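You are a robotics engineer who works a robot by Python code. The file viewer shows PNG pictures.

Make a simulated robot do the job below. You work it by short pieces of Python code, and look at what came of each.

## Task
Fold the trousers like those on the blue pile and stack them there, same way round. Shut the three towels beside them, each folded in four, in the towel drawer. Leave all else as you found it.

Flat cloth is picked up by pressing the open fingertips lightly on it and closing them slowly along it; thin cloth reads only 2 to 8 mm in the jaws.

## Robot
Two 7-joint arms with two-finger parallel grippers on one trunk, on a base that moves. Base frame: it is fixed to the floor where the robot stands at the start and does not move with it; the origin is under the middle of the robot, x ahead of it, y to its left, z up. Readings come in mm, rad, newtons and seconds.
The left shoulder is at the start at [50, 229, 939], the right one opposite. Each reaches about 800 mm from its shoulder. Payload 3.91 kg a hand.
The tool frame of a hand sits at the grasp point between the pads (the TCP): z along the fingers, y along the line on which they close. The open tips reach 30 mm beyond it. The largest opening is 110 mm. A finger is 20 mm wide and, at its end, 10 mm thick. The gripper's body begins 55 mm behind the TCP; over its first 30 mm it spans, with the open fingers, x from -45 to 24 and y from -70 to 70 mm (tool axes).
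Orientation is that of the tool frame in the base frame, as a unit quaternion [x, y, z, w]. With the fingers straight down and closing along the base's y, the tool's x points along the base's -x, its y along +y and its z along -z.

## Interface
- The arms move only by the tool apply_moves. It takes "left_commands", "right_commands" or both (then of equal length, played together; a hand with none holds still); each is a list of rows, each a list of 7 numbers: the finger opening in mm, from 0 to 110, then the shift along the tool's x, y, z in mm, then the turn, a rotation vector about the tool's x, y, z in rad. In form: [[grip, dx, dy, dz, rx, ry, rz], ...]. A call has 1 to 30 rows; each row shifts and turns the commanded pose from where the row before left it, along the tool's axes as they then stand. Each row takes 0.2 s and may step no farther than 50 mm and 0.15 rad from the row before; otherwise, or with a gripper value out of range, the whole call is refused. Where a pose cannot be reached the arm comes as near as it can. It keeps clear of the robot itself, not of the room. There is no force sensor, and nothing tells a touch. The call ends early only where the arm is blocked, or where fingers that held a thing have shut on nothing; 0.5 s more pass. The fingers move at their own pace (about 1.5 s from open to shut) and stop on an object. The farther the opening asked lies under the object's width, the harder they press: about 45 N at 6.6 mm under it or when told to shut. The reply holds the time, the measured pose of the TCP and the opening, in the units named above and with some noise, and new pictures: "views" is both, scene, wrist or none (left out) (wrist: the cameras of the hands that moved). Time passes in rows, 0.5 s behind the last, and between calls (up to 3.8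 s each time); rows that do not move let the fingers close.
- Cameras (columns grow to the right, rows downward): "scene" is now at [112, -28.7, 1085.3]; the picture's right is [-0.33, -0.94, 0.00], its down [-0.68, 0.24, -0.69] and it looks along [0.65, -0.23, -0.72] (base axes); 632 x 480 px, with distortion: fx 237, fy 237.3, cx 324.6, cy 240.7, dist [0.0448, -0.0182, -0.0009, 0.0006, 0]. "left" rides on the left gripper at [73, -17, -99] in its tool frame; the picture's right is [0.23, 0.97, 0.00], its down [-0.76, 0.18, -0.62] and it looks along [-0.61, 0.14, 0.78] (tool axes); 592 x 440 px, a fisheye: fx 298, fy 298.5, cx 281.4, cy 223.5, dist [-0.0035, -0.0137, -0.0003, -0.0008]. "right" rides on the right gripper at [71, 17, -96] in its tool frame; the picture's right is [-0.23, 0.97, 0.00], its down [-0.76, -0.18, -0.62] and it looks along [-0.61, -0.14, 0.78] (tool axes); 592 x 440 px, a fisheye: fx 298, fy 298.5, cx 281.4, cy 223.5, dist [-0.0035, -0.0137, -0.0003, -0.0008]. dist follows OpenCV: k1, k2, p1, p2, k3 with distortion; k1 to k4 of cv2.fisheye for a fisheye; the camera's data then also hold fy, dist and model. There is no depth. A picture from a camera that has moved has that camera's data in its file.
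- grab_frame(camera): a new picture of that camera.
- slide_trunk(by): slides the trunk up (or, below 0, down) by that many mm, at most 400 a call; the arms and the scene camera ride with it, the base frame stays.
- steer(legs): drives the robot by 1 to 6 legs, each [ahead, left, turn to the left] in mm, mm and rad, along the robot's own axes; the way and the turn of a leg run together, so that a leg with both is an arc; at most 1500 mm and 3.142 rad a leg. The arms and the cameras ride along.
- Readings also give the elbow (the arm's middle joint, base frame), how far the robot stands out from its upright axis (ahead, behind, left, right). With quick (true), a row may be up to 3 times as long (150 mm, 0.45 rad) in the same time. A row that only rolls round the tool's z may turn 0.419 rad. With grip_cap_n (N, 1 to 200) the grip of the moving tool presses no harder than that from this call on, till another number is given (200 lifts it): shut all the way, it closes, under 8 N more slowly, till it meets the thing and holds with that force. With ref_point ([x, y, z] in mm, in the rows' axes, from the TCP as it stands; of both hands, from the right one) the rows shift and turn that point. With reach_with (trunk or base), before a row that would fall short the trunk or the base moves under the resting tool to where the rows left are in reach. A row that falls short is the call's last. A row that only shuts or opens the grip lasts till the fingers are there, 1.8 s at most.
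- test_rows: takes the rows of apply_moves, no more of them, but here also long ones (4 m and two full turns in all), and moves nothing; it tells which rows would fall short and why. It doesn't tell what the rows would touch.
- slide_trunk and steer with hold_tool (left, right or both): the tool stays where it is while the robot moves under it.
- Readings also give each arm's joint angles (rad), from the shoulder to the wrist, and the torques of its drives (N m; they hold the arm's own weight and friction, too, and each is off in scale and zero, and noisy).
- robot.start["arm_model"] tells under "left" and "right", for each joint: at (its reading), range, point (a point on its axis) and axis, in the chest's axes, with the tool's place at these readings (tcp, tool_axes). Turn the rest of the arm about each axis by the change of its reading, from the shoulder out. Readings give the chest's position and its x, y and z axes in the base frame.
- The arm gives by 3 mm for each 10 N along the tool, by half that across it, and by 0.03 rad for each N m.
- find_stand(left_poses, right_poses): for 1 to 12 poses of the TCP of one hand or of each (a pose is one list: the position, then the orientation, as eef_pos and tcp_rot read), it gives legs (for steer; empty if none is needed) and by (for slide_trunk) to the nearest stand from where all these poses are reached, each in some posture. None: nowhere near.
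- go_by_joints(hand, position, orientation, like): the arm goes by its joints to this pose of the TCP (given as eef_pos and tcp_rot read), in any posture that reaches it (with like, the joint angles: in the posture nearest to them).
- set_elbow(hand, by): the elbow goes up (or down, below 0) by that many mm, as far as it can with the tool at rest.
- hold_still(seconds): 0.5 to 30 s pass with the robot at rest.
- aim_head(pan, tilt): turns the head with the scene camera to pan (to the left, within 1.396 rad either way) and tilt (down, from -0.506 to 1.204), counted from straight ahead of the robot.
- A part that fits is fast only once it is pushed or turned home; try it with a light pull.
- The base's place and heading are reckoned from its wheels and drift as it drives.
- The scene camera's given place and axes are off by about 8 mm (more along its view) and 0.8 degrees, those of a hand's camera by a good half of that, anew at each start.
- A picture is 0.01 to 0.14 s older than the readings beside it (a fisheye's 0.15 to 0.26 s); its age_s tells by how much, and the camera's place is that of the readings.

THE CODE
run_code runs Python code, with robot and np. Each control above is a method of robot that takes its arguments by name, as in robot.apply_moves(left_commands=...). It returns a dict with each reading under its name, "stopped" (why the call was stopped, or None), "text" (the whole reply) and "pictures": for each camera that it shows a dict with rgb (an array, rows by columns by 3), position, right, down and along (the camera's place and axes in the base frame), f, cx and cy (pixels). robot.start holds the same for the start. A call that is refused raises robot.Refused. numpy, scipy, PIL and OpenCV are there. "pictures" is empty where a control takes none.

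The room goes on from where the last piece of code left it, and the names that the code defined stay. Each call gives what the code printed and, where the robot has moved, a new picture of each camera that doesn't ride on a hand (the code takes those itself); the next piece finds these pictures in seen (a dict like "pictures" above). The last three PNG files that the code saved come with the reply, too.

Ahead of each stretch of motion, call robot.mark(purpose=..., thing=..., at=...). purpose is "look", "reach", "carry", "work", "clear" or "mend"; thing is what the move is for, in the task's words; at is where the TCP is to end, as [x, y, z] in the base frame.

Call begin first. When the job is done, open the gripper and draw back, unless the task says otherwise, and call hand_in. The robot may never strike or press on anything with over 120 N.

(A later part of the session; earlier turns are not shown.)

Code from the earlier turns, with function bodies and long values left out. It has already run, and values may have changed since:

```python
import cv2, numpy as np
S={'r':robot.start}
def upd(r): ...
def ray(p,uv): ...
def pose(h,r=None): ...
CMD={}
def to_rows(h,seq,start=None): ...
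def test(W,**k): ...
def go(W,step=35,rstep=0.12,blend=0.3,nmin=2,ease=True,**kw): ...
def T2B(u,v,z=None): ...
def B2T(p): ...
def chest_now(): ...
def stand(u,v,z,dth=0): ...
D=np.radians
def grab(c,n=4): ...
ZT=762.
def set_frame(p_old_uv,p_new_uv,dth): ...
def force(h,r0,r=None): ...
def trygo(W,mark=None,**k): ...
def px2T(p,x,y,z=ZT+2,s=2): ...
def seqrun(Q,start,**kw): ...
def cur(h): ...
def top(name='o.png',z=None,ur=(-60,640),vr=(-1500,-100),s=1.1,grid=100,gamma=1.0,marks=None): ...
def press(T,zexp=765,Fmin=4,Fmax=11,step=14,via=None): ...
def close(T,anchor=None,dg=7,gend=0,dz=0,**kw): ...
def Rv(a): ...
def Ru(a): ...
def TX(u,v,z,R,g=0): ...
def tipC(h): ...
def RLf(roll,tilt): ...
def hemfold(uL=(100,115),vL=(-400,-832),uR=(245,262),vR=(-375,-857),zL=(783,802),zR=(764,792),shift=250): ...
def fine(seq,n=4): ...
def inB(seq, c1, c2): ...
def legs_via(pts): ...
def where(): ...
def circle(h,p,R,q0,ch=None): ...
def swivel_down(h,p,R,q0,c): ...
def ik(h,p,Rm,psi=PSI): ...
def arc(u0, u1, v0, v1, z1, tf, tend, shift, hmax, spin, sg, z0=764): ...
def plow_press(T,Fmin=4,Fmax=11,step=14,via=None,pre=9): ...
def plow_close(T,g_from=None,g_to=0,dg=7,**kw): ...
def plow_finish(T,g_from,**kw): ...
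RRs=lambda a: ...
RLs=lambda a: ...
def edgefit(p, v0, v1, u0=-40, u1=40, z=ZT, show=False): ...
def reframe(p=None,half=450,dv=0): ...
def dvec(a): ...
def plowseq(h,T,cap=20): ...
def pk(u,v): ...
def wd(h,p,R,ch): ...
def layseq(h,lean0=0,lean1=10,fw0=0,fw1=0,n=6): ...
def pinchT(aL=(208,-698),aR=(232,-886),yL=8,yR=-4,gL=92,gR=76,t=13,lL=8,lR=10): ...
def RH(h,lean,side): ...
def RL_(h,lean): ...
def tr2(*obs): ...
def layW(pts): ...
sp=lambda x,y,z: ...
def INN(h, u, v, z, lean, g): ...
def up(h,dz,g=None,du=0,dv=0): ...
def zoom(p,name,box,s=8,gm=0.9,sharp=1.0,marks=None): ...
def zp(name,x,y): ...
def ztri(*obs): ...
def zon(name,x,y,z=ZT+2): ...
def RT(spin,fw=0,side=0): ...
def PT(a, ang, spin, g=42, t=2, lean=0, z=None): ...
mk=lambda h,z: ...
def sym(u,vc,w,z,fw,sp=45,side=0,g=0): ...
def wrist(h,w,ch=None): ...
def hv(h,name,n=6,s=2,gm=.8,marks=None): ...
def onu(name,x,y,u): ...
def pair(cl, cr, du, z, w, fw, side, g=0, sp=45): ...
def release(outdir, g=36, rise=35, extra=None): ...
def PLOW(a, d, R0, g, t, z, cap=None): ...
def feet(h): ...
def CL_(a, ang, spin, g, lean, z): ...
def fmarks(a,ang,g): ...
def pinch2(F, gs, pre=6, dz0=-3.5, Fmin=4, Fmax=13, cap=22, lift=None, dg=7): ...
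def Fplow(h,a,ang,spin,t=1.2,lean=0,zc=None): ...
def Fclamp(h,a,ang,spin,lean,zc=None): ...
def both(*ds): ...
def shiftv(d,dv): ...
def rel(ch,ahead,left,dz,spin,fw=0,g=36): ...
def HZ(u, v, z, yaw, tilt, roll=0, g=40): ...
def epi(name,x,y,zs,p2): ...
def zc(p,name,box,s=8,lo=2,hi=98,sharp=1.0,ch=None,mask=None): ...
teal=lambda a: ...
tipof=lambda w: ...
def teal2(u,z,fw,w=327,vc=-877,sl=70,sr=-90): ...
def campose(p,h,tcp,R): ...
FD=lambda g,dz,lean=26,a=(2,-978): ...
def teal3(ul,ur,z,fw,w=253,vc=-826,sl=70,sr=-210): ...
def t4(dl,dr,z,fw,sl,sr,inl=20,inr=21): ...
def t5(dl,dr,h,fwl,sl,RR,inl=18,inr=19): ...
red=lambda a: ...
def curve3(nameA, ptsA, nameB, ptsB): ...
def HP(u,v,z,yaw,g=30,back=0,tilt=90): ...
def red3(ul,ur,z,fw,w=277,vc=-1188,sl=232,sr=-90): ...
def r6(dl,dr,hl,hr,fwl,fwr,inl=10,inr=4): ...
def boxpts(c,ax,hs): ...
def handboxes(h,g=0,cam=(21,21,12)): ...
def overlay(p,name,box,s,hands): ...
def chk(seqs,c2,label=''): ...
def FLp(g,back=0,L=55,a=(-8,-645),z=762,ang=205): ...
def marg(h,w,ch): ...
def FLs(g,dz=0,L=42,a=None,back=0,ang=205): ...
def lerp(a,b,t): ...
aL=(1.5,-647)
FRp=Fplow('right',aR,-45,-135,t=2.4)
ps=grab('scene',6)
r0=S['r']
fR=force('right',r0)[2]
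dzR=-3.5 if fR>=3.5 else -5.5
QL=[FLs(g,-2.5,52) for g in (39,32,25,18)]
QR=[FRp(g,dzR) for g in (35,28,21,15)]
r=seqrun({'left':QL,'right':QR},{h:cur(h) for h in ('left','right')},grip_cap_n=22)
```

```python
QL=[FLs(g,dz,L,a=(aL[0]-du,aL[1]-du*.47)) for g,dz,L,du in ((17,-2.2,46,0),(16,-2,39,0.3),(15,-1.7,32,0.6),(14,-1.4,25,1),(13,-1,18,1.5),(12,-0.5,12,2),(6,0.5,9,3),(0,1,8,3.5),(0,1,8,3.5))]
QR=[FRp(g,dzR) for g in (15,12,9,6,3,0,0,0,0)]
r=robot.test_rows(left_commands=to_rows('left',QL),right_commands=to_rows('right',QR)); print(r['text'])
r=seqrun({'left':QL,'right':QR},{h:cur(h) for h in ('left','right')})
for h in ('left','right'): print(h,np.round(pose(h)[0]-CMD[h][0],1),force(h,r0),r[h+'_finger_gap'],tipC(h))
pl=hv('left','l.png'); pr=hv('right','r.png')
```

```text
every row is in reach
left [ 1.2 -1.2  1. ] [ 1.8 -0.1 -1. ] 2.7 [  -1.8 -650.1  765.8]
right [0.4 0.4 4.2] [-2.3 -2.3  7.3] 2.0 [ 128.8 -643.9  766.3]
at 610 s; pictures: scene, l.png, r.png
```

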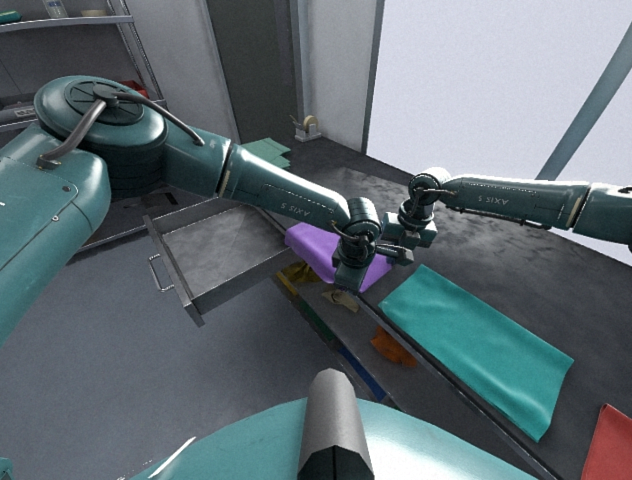

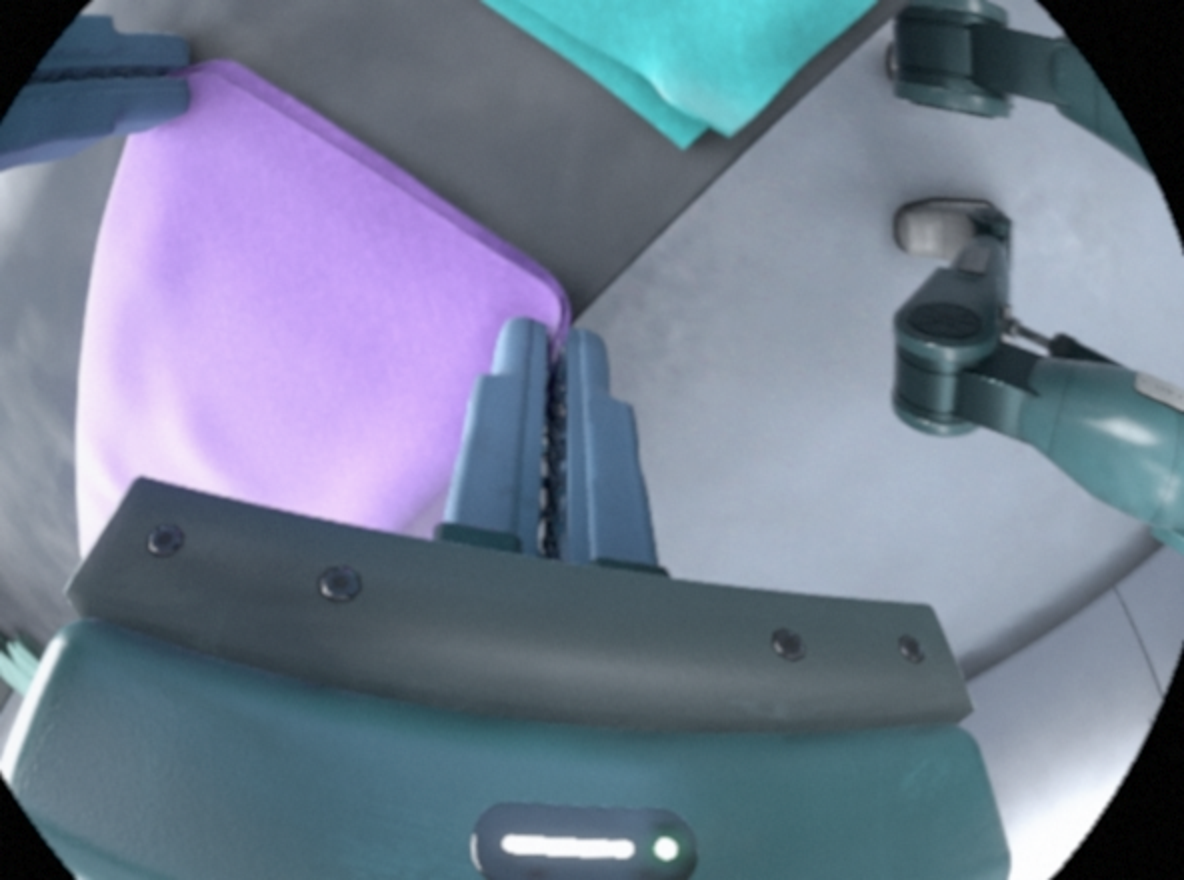

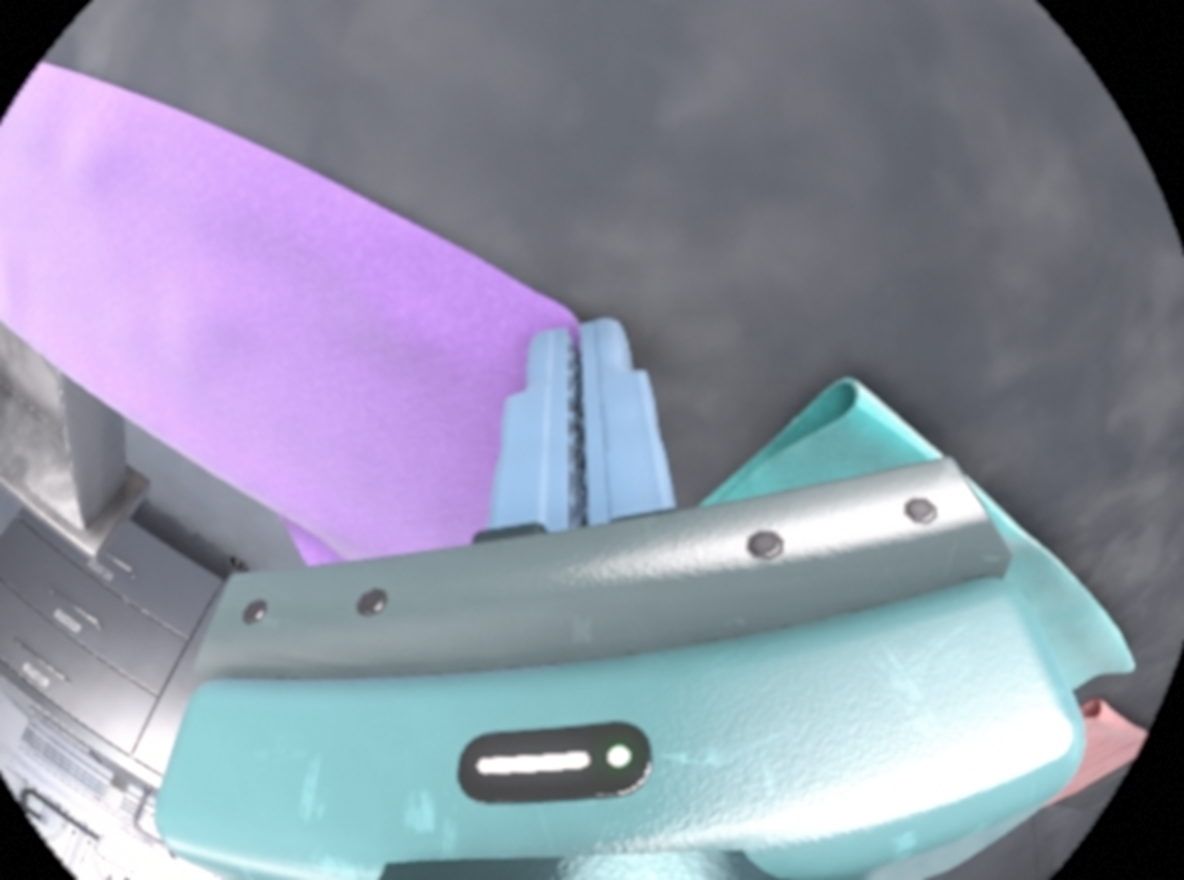

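```python
ZF=640.
def HH(uL,v,z,w=131,side=0,fl=3,fr=-2,sl=115,sr=-135,g=0,dvr=0,dzr=0):
    return {'left':TX(uL,v,z,RT(sl,fl,side),g),'right':TX(uL+w,v+dvr,z+dzr,RT(sr,fr,side),g)}
def laypath(v0,uL=-236,zf=ZF,s=25):
    return [HH(uL,v0-10,zf+385,side=s),HH(uL,v0,zf+283,side=s),HH(uL,v0+55,zf+245,side=s),HH(uL,v0+142,zf+155,side=s),HH(uL,v0+80,zf+122,side=s*.6),HH(uL,v0+30,zf+70,side=s*.2),HH(uL,v0+14,zf+10,side=0)]
for vb in (-760,-730,-700):
  for hd in (70,80):
    for z in (1020,1072):
        c=stand(-340,vb,z,D(hd))
        out=[]
        for v0,s in ((-195,28),(-355,10)):
            out.append([float(round(min(marg(h,w[h],c) for h in w),2)) for w in laypath(v0,s=s)])
        print(vb,hd,z,out)
```

```text
-760 70 1020 [[0.59, 0.65, 0.58, -9.0, -9.0, -9.0, -9.0], [0.53, 0.66, 0.66, 0.61, 0.7, 0.73, 0.75]]
-760 70 1072 [[0.62, 0.67, 0.58, -9.0, -9.0, -9.0, -9.0], [0.62, 0.68, 0.68, 0.6, 0.73, 0.76, 0.77]]
-760 80 1020 [[0.52, 0.57, 0.52, -5.0, 0.38, 0.38, 0.29], [0.5, 0.58, 0.59, 0.54, 0.59, 0.6, 0.58]]
-760 80 1072 [[0.55, 0.58, 0.53, -5.0, 0.34, 0.33, -9.0], [0.57, 0.59, 0.6, 0.54, 0.58, 0.58, 0.56]]
-730 70 1020 [[0.6, 0.64, 0.68, -5.0, 0.43, 0.44, 0.34], [0.53, 0.67, 0.66, 0.7, 0.71, 0.73, 0.75]]
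-730 70 1072 [[0.63, 0.66, 0.68, -5.0, 0.39, 0.39, -9.0], [0.61, 0.69, 0.67, 0.7, 0.73, 0.75, 0.77]]
-730 80 1020 [[0.54, 0.58, 0.56, 0.4, 0.46, 0.46, 0.41], [0.47, 0.58, 0.59, 0.58, 0.6, 0.6, 0.59]]
-730 80 1072 [[0.57, 0.59, 0.57, 0.38, 0.44, 0.43, 0.33], [0.55, 0.58, 0.6, 0.57, 0.59, 0.59, 0.57]]
-700 70 1020 [[0.58, 0.63, 0.65, 0.47, 0.56, 0.57, 0.51], [0.52, 0.67, 0.69, 0.7, 0.71, 0.72, 0.73]]
-700 70 1072 [[0.61, 0.63, 0.67, 0.45, 0.54, 0.54, 0.44], [0.6, 0.7, 0.7, 0.71, 0.72, 0.72, 0.75]]
-700 80 1020 [[0.55, 0.58, 0.58, 0.48, 0.52, 0.52, 0.48], [0.45, 0.57, 0.59, 0.59, 0.6, 0.6, 0.59]]
-700 80 1072 [[0.57, 0.59, 0.59, 0.46, 0.5, 0.49, 0.42], [0.54, 0.56, 0.59, 0.59, 0.6, 0.59, 0.58]]
at 610 s; pictures: none, as the robot has not moved
```

```python
cD=stand(-340,-725,1070,D(78)); c1=chest_now()
car=HH(-236,-235,1058,side=25)
car1={h:inB([car[h]],c1,cD)[0] for h in car}
for h in car1: print(h,B2T(tipof(car1[h])).round(),marg(h,car1[h],c1))
w1=HH(-2,-646,815,side=3,fl=6,dvr=4); w2=HH(0,-605,925,side=14,fl=4,dvr=-8)
W=both(w1,w2,car1)
r=trygo(W,mark=('carry','purple towel','left'),step=28)
print(r['left_finger_gap'],r['right_finger_gap'])
```

```text
left [ -19. -564. 1059.] 0.5860872676440851
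right [  97. -625. 1059.] 0.6916071131159973
12 rows: every row is in reach
left pos [ 517.5 -576.1 1086. ] err [-0.  -1.2 -0.1] rot err 0.005 gap 2.7 q [2.271, 0.185, -1.843, 1.525, -1.311, 1.412, -1.208]
right pos [ 618.3 -660.8 1086.8] err [-0.4  1.   0.7] rot err 0.005 gap 2.0 q [2.016, 0.644, -1.56, 1.67, -1.487, 1.487, 1.63]
2.7 2.0
at 613 s; pictures: scene
```

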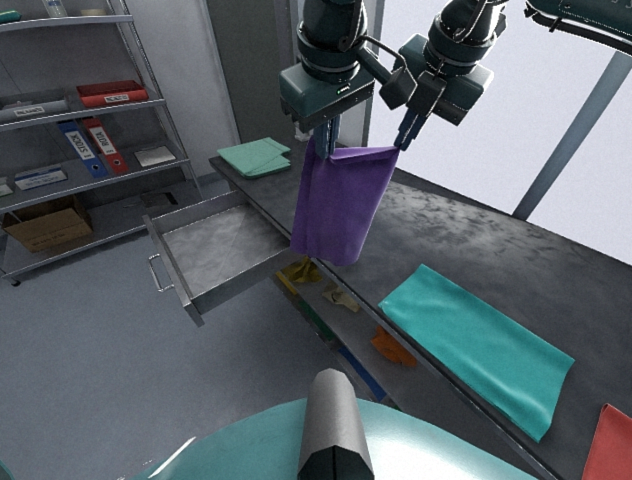

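```python
pl=hv('left','l.png'); pr=hv('right','r.png'); ps=grab('scene',6); zoom(ps,'s.png',(220,40,480,300),4)
```

```text
at 615 s; pictures: l.png, r.png, s.png
```

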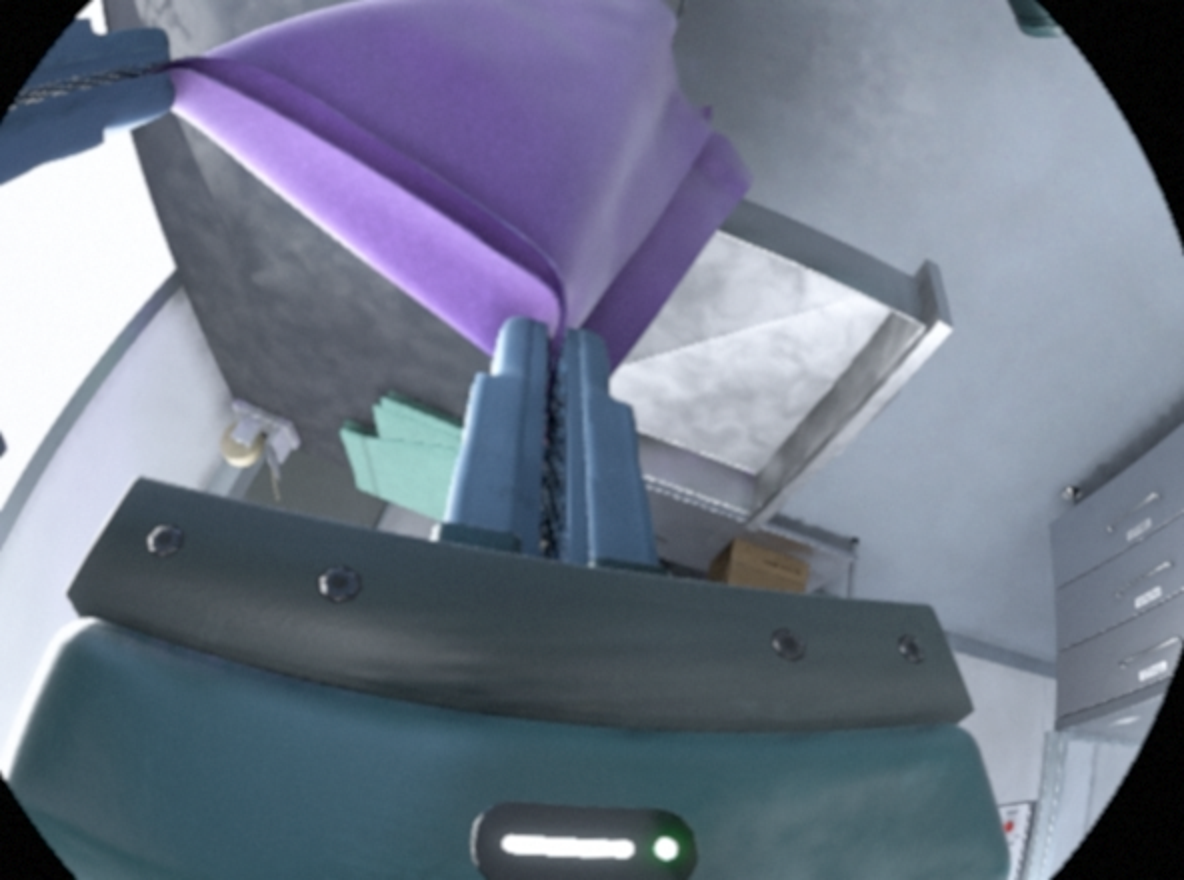

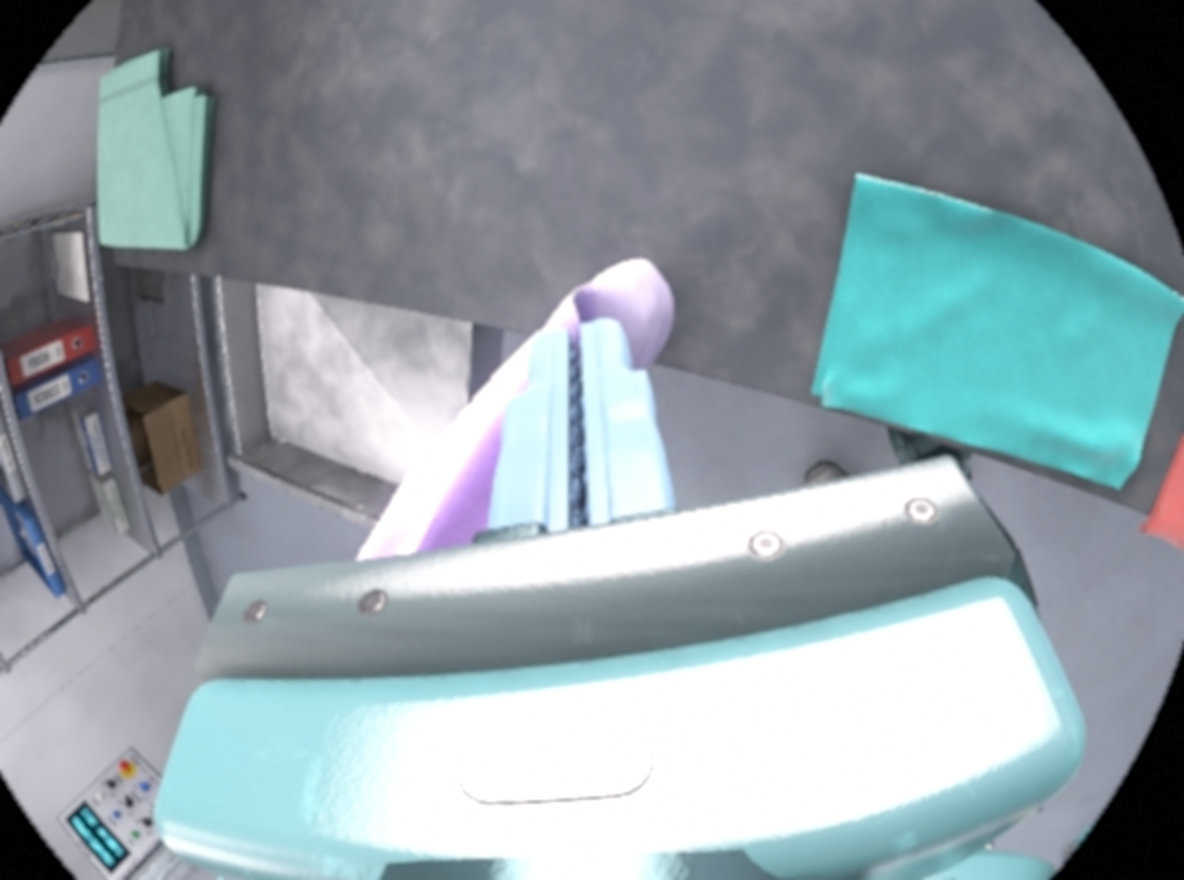

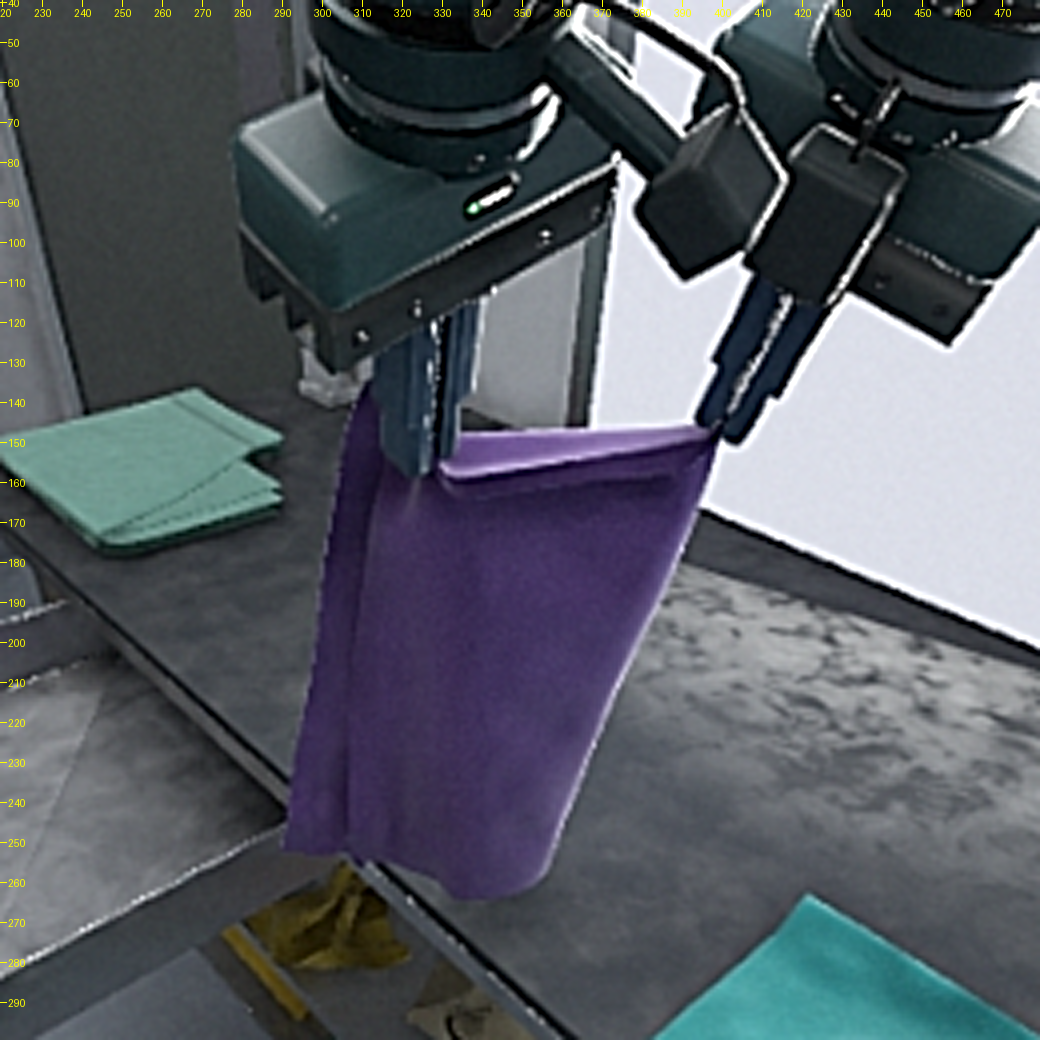

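```python
robot.mark(purpose='carry',thing='purple towel',at=[float(x) for x in car['left'][0]])
r=upd(robot.steer(legs=legs_via([(-345,-725,78)]))); print(r['stopped'],where())
for h in ('left','right'): CMD[h]=pose(h)
print(tipC('left'),tipC('right'),r['left_finger_gap'],r['right_finger_gap'])
```

```text
None [-350.6 -724.6   78.  1069.8]
[-244.3 -236.  1058.6] [-115.  -234.7 1059. ] 2.7 2.0
at 617 s; pictures: scene
```

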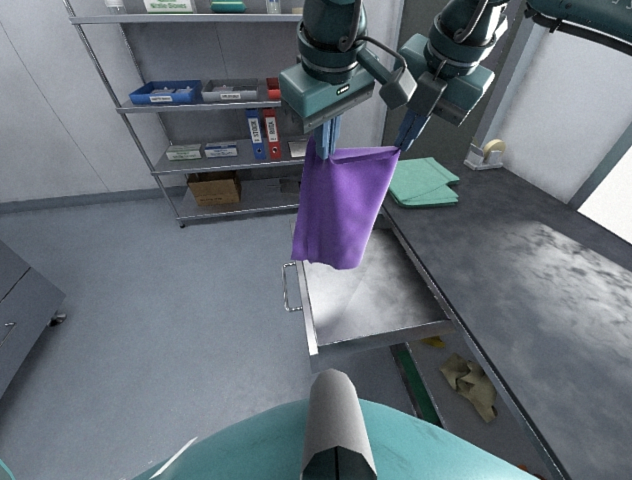

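```python
pl=hv('left','l.png'); pr=hv('right','r.png'); ps=grab('scene',6); zoom(ps,'s.png',(220,100,500,380),4)
try: print(edgefit(ps,-1000,250))
except Exception as e: print(e)
```

```text
(np.float64(5.290909090909089), np.float64(-343.8545454545455), np.float64(0.010239165627082573), 55, 157)
at 620 s; pictures: l.png, r.png, s.png
```

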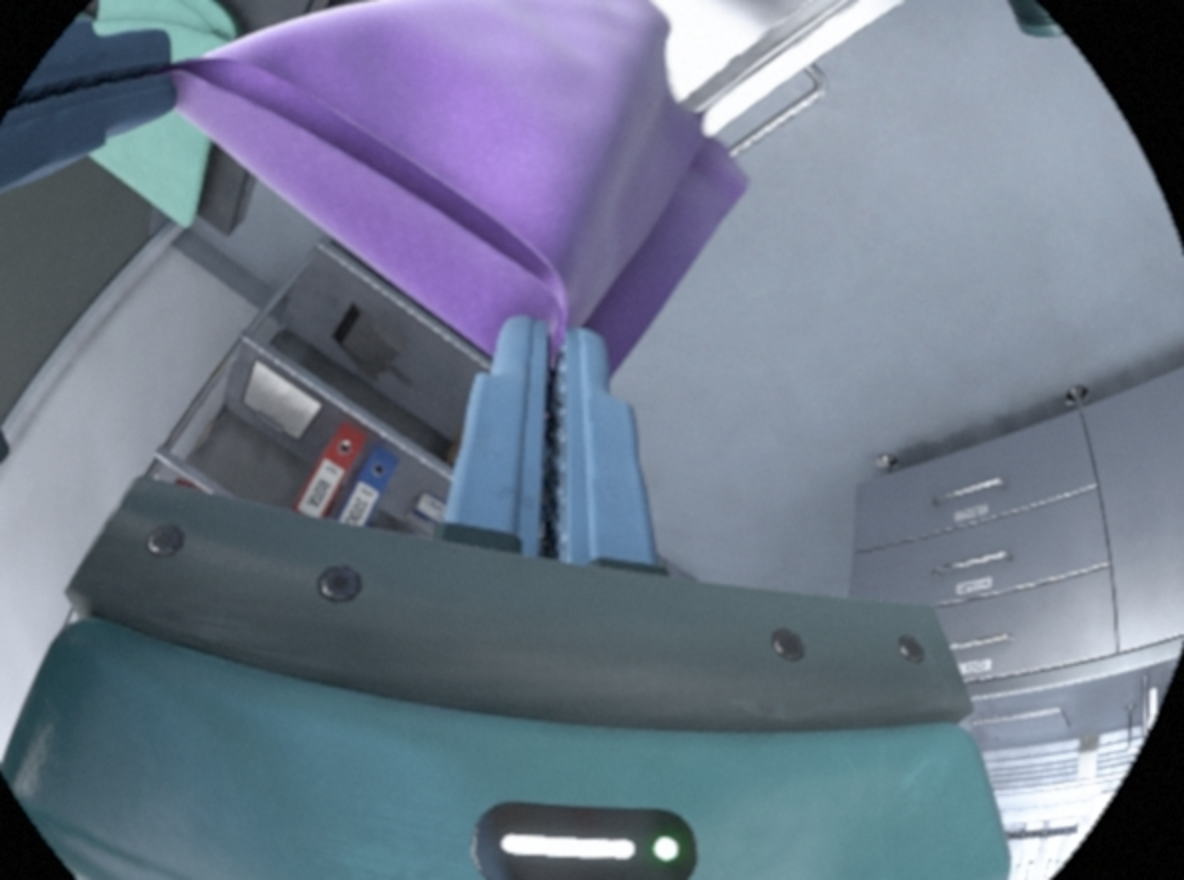

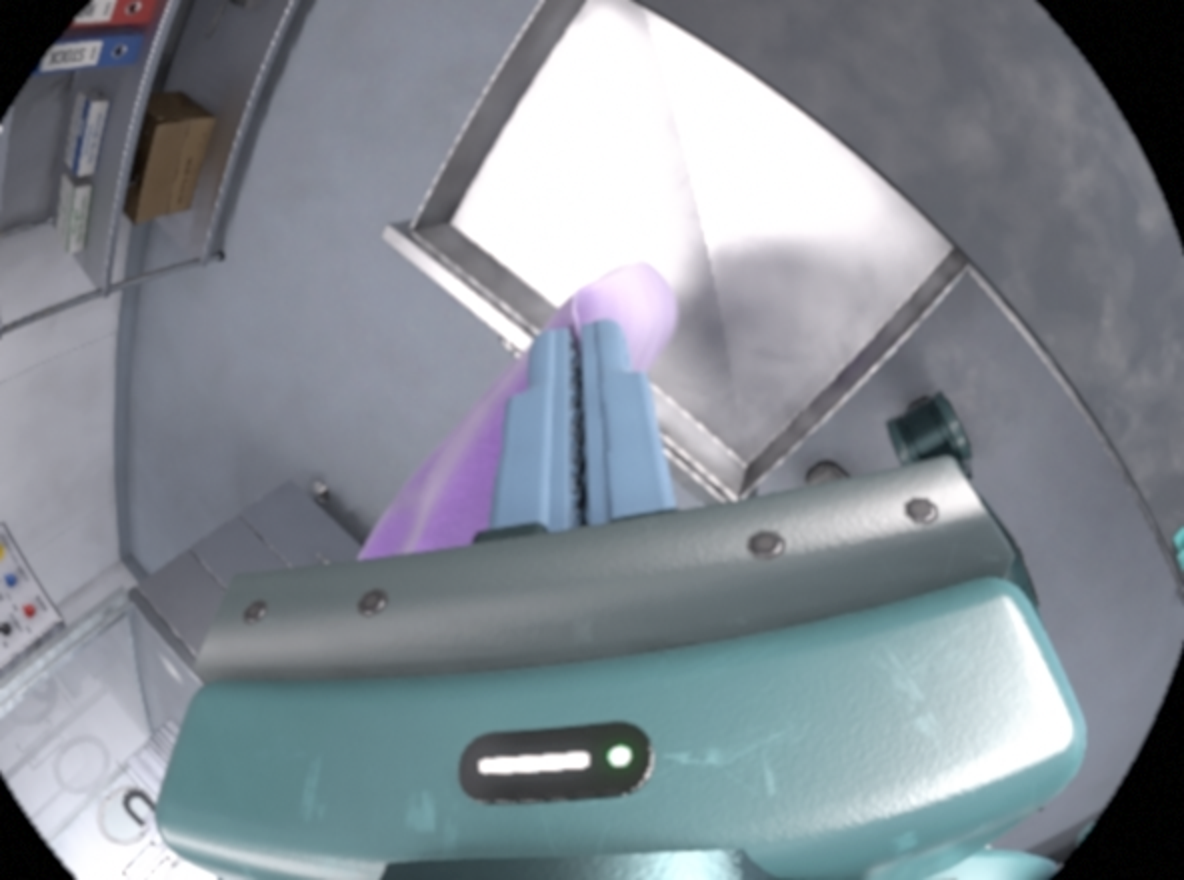

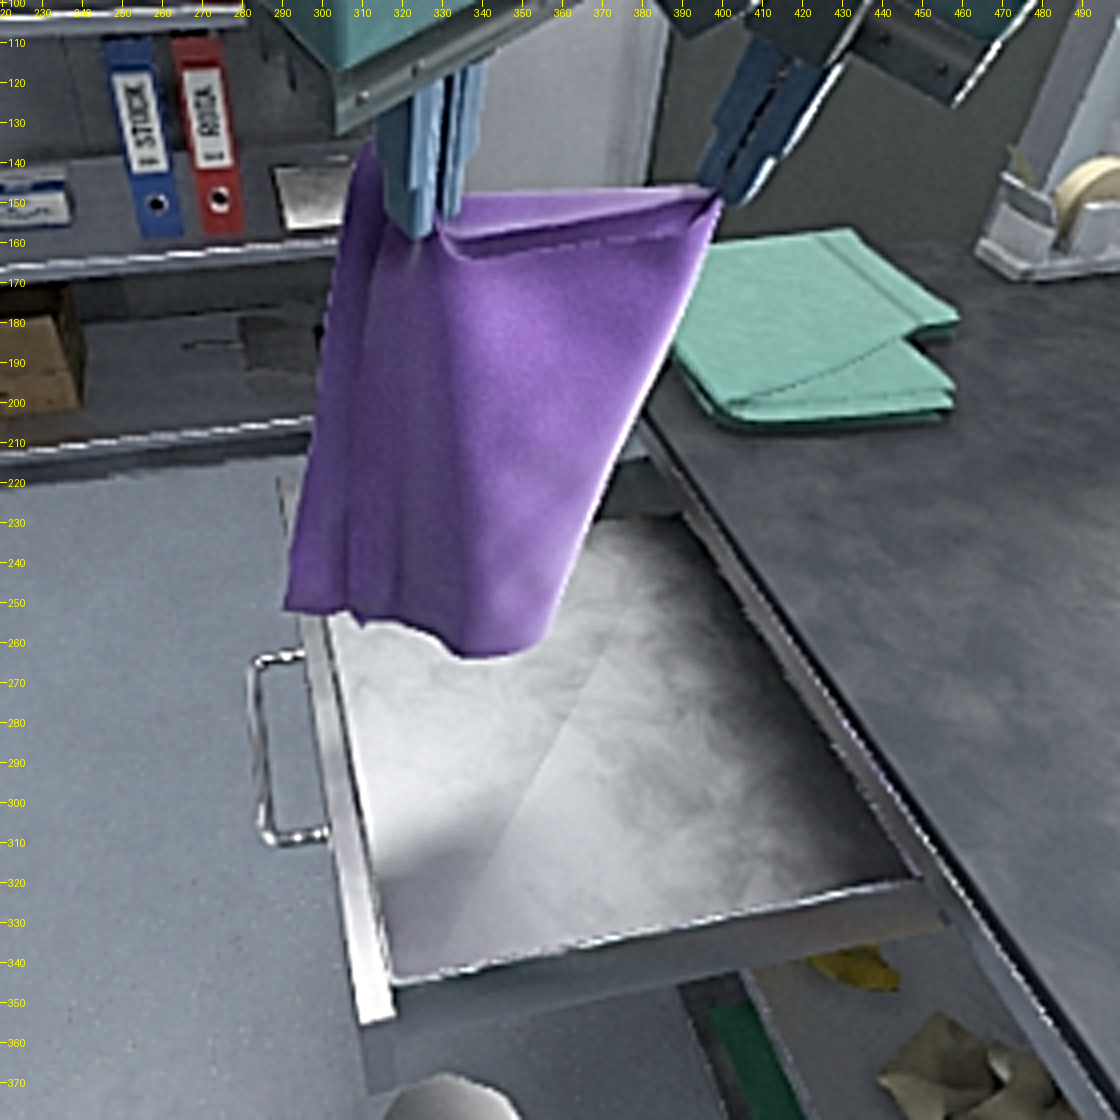

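```python
c,vm,k,n,N=edgefit(ps,-1000,250); set_frame((c,vm),(0,vm),-np.arctan(k)); print(where(),tipC('left'),tipC('right'))
print('front top right',zon('s.png',360,1024,724),zon('s.png',397,1017,724),'front left',zon('s.png',278,478,724),zon('r.png',382,233,724))
print('right wall',zon('s.png',393,983,710),zon('s.png',918,879,710),zon('r.png',744,492,710),zon('r.png',968,258,710))
print('left wall',zon('r.png',411,228,710),zon('r.png',548,0,710))
print('floor r',zon('r.png',451,222,640),zon('r.png',746,463,640),zon('r.png',950,247,640),zon('r.png',590,3,640))
print('floor far line',zon('s.png',597,520,640),zon('s.png',685,515,640))
print('far corner',ztri(('s.png',283,609),('l.png',749,183)))
print('near corner',ztri(('s.png',362,628),('l.png',702,112)))
for z in (770,780): print(z,[zon('s.png',x,y,z) for x,y in ((283,609),(335,613),(362,628),(410,623),(455,655),(490,659),(541,641))],zon('r.png',643,263,z),zon('r.png',676,305,z),zon('r.png',600,278,z))
```

```text
[-352.  -728.2   78.6 1069.8] [-250.7 -238.6 1058.6] [-121.4 -235.9 1059. ]
front top right [-317.6 -409.1  724. ] [-298.9 -409.6  724. ] front left [-317.8   48.1  724. ] [-311.    43.8  724. ]
right wall [-297.1 -386.4  710. ] [   7.7 -386.5  710. ] [-289.6 -386.5  710. ] [-4.000e-01 -3.875e+02  7.100e+02]
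left wall [-294.    23.3  710. ] [-35.5  16.7 710. ]
floor r [-293.2   20.7  640. ] [-296.7 -384.5  640. ] [   1.9 -387.2  640. ] [-15.6  14.5 640. ]
floor far line [-27.6  33.7 640. ] [ 55.9  23.7 640. ]
far corner (array([-327.1, -212.2,  824.2]), [[0.3, 0.2], [0.1, 0.6]])
near corner (array([-281.2, -213.3,  799.2]), [[0.6, 0.3], [0.3, 1.2]])
770 [array([-328.1, -156.5,  770. ]), array([-294.9, -167.1,  770. ]), array([-279.6, -184.2,  770. ]), array([-248.3, -186.1,  770. ]), array([-225.9, -219.2,  770. ]), array([-205.2, -226.9,  770. ]), array([-169.6, -218.6,  770. ])] [-168.7 -195.2  770. ] [-178.4 -233.4  770. ] [-199.  -175.3  770. ]
780 [array([-328. , -166.6,  780. ]), array([-295.6, -177. ,  780. ]), array([-280.6, -193.7,  780. ]), array([-250. , -195.6,  780. ]), array([-228.1, -227.9,  780. ]), array([-207.9, -235.4,  780. ]), array([-173.1, -227.3,  780. ])] [-166.  -196.6  780. ] [-175.5 -233.9  780. ] [-195.6 -177.2  780. ]
at 620 s; pictures: none, as the robot has not moved
```

```python
def HG(uL,v,z,t=1.,side=15,w=131,g=0,dvr=0,dzr=0,lL=32,lR=-18):
    # t=1: pads in the hanging plane; t=0: as picked up
    return HH(uL,v,z,w=w,side=side,fl=2+t*(lL-2),fr=-1+t*(lR+1),sl=115+t*57,sr=-135-t*38,g=g,dvr=dvr,dzr=dzr)
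c1=chest_now()
for v0 in (-200,-355):
    path=[HG(-232,v0-15,1015),HG(-232,v0,923),HG(-232,v0+55,885),HG(-232,v0+142,795),HG(-232,v0+80,762,.6,8),HG(-232,v0+30,710,.2,3),HG(-232,v0+14,650,0,0)]
    print([[float(round(marg(h,w[h],c1),2)) for h in w] for w in path])
    if v0==-200: test(both(*path))
r=trygo(both(HG(-232,-228,1015)),mark=('carry','purple towel','left'),step=25,rstep=0.11)
print(r['left_finger_gap'],r['right_finger_gap'])
```

```text
[[0.88, 0.73], [0.89, 0.81], [0.83, 0.84], [0.62, -9.0], [0.59, 0.66], [0.48, 0.73], [0.33, 0.66]]
30 rows: every row is in reach
[[0.67, 0.71], [0.62, 0.67], [0.78, 0.75], [0.88, 0.93], [0.78, 0.87], [0.64, 0.81], [0.54, 0.8]]
13 rows: every row is in reach
left pos [ 385.  -194.1 1039.5] err [ 0.5 -0.5 -0.1] rot err 0.005 gap 2.7 q [2.114, 0.463, -1.859, 1.712, -1.286, 0.894, -0.201]
right pos [ 534.8 -229.9 1042.3] err [-0.7  0.1 -0.3] rot err 0.007 gap 2.0 q [1.862, 0.719, -1.531, 1.508, -1.26, 1.417, 2.108]
2.7 2.0
at 623 s; pictures: scene
```

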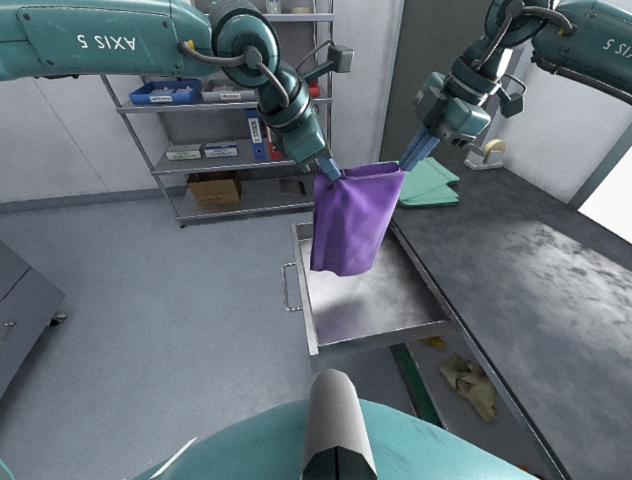

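```python
pl=hv('left','l.png'); pr=hv('right','r.png'); ps=grab('scene',6); zoom(ps,'s.png',(220,100,500,380),4)
```

```text
at 623 s; pictures: l.png, r.png, s.png
```

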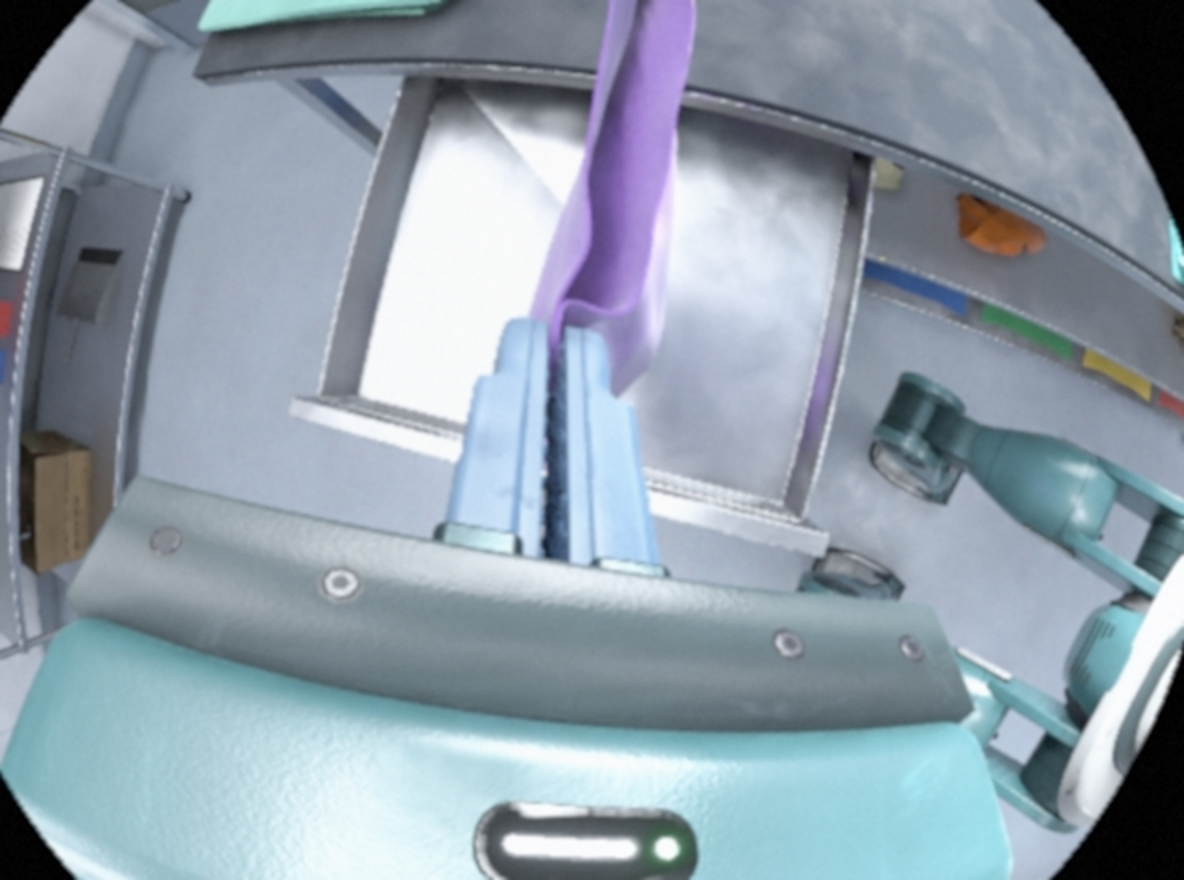

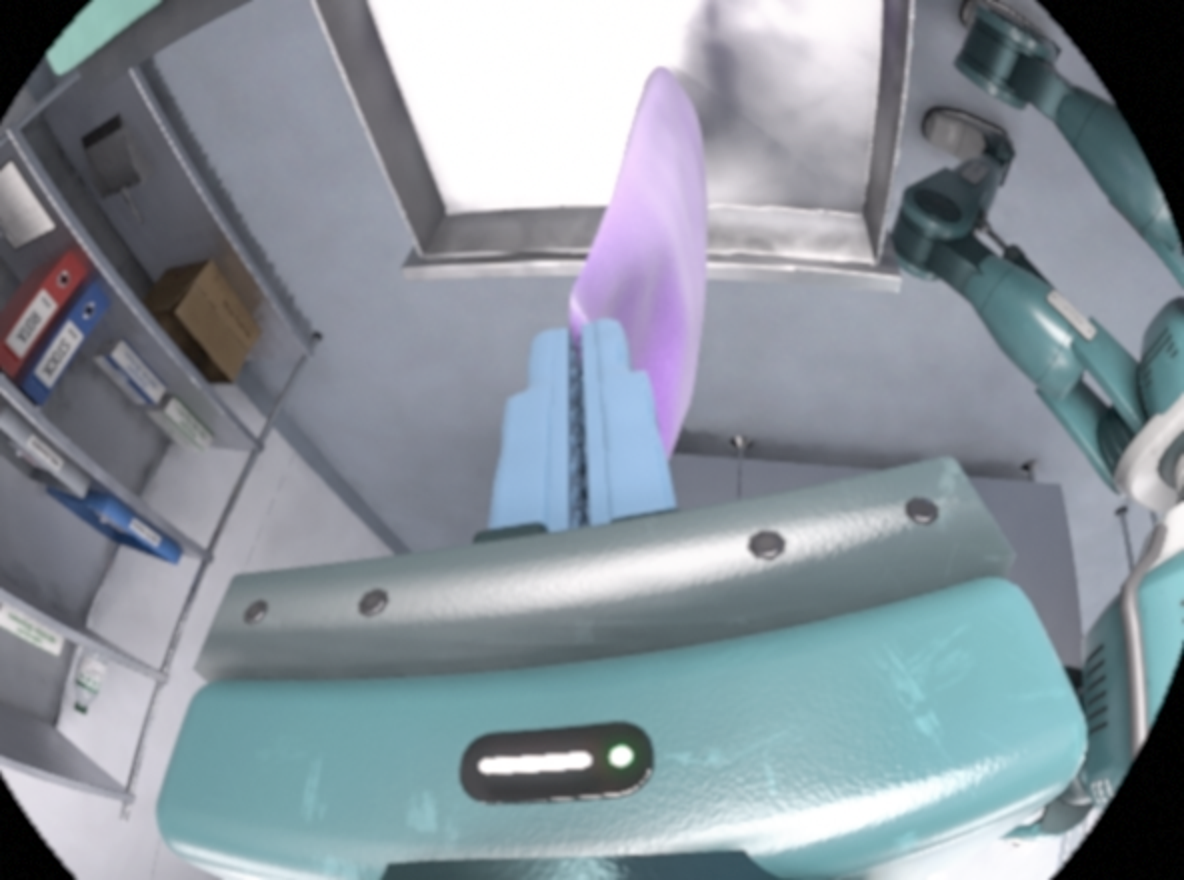

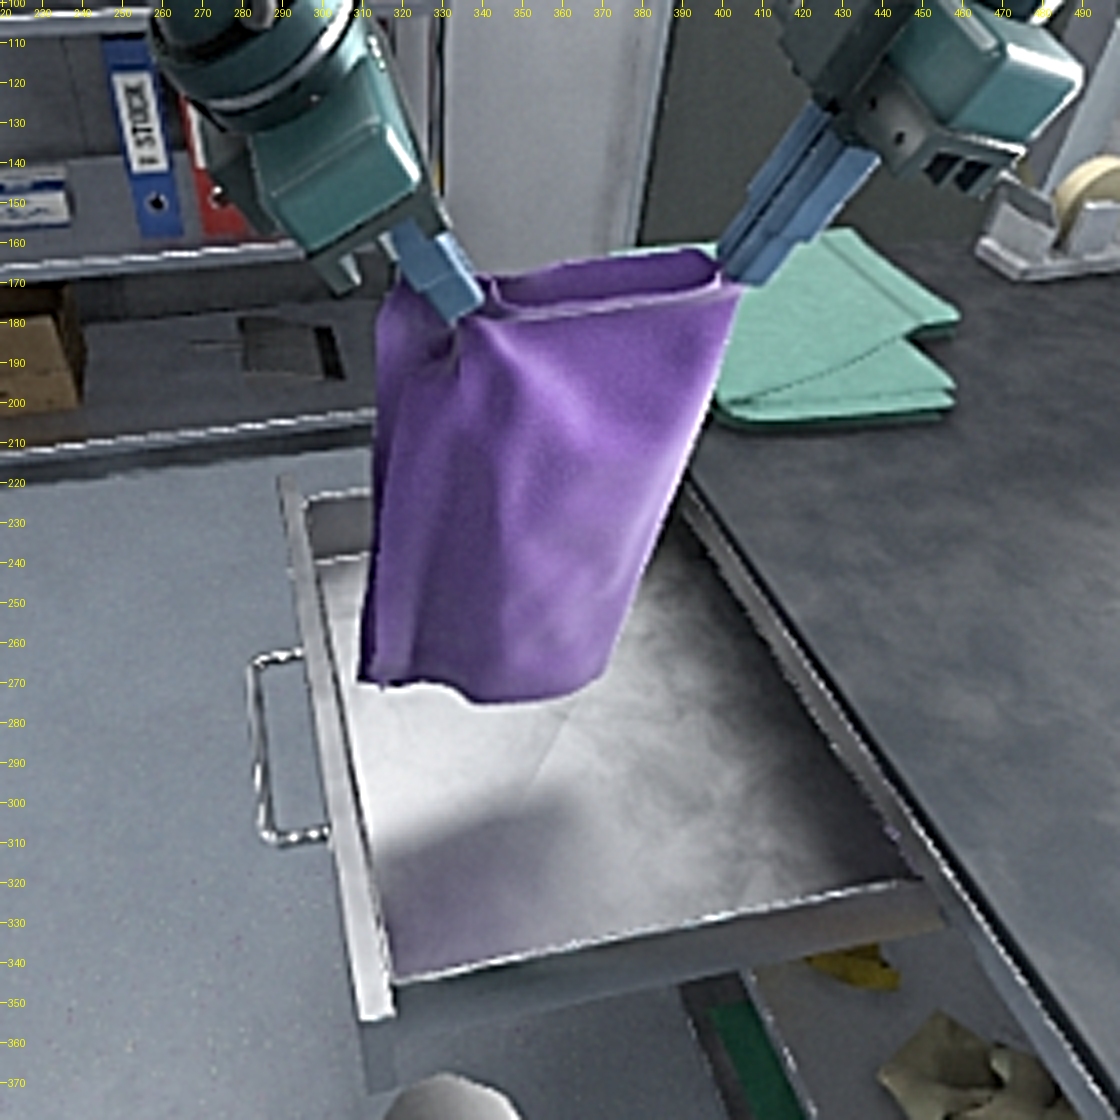

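```python
def onv(name,x,y,v):
    p,uv=zp(name,x,y); d=ray(p,uv)[0]; o=np.array(p['position']); o_=B2T(o); d_=B2T(o+d)-o_
    return (o_+d_*(v-o_[1])/d_[1]).round(1)
print('fold bottom',ztri(('s.png',603,678),('r.png',661,68)))
print('near corner?',ztri(('s.png',383,688),('l.png',620,397)))
for v in (-210,-230): print(v,[onv('s.png',x,y,v) for x,y in ((358,680),(383,688),(440,684),(480,704),(560,697),(603,678))])
print('floor corner',ztri(('s.png',316,562),('l.png',357,398),('r.png',446,215)))
print('wall corner',ztri(('s.png',304,500),('l.png',320,393),('r.png',421,256)))
print('near floor corner',ztri(('l.png',785,502),('r.png',863,213)))
print('near wall corner',ztri(('s.png',393,983),('l.png',806,517),('r.png',880,262)))
print('front corner',ztri(('s.png',360,1024),('l.png',826,556),('r.png',900,291)),ztri(('s.png',278,478),('l.png',290,414),('r.png',405,278)))
```

```text
fold bottom (array([-127.2, -225. ,  732.5]), [[-0.6, -0.4], [0.9, -0.9]])
near corner? (array([-253.9, -226.3,  753.4]), [[7.7, -0.3], [-5.2, 13.1]])
-210 [array([-287.1, -210. ,  749.1]), array([-271.3, -210. ,  737.4]), array([-233.2, -210. ,  732.3]), array([-204.9, -210. ,  704.7]), array([-147.2, -210. ,  698.1]), array([-117.6, -210. ,  711.3])]
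-230 [array([-289. , -230. ,  772.5]), array([-274. , -230. ,  761.3]), array([-237.8, -230. ,  756.5]), array([-210.9, -230. ,  730.2]), array([-156.2, -230. ,  724. ]), array([-128. , -230. ,  736.6])]
floor corner (array([-293.2,   18.1,  650.2]), [[0.4, -0.3], [1.2, 1.8], [-1.2, -0.2]])
wall corner (array([-293.4,   20.3,  717. ]), [[1.7, 0.0], [0.3, 4.2], [-1.6, -0.1]])
near floor corner (array([-287.4, -383.3,  658.9]), [[0.8, 0.2], [-0.8, -0.1]])
near wall corner (array([-293.8, -389.4,  717.1]), [[1.7, -0.6], [0.5, 3.7], [-1.0, -1.4]])
front corner (array([-315.5, -410.4,  727.1]), [[1.0, -0.4], [0.5, 2.3], [-0.7, -0.9]]) (array([-314.1,   43.2,  725. ]), [[1.1, 0.3], [0.4, 2.6], [-1.4, 0.4]])
at 623 s; pictures: none, as the robot has not moved
```

```python
ZF=646.; v0=-208
path=[HG(-222,v0-12,ZF+315,lL=42),HG(-222,v0+4,ZF+280,lL=42),HG(-224,v0+60,ZF+238,side=18,lL=40),HG(-228,v0+146,ZF+158,side=23,lL=34,lR=-14)]
r=trygo(both(*path),mark=('work','fold the purple towel in four in the drawer','left'),step=16,rstep=0.1)
print(r['left_finger_gap'],r['right_finger_gap'])
pl=hv('left','l.png'); pr=hv('right','r.png'); ps=grab('scene',6); zoom(ps,'s.png',(260,160,460,360),5)
```

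```text
19 rows: every row is in reach
left pos [427.3 -37.1 827.4] err [ 1.  -0.1  0.5] rot err 0.008 gap 2.7 q [1.58, 0.271, -1.95, 1.08, -1.438, 0.541, -0.569]
right pos [574. -73. 830.] err [-1.2 -0.1 -0.8] rot err 0.009 gap 2.0 q [1.463, 0.262, -1.602, 0.707, -1.443, 1.011, 1.689]
2.7 2.0
at 628 s; pictures: scene, l.png, r.png, s.png
```

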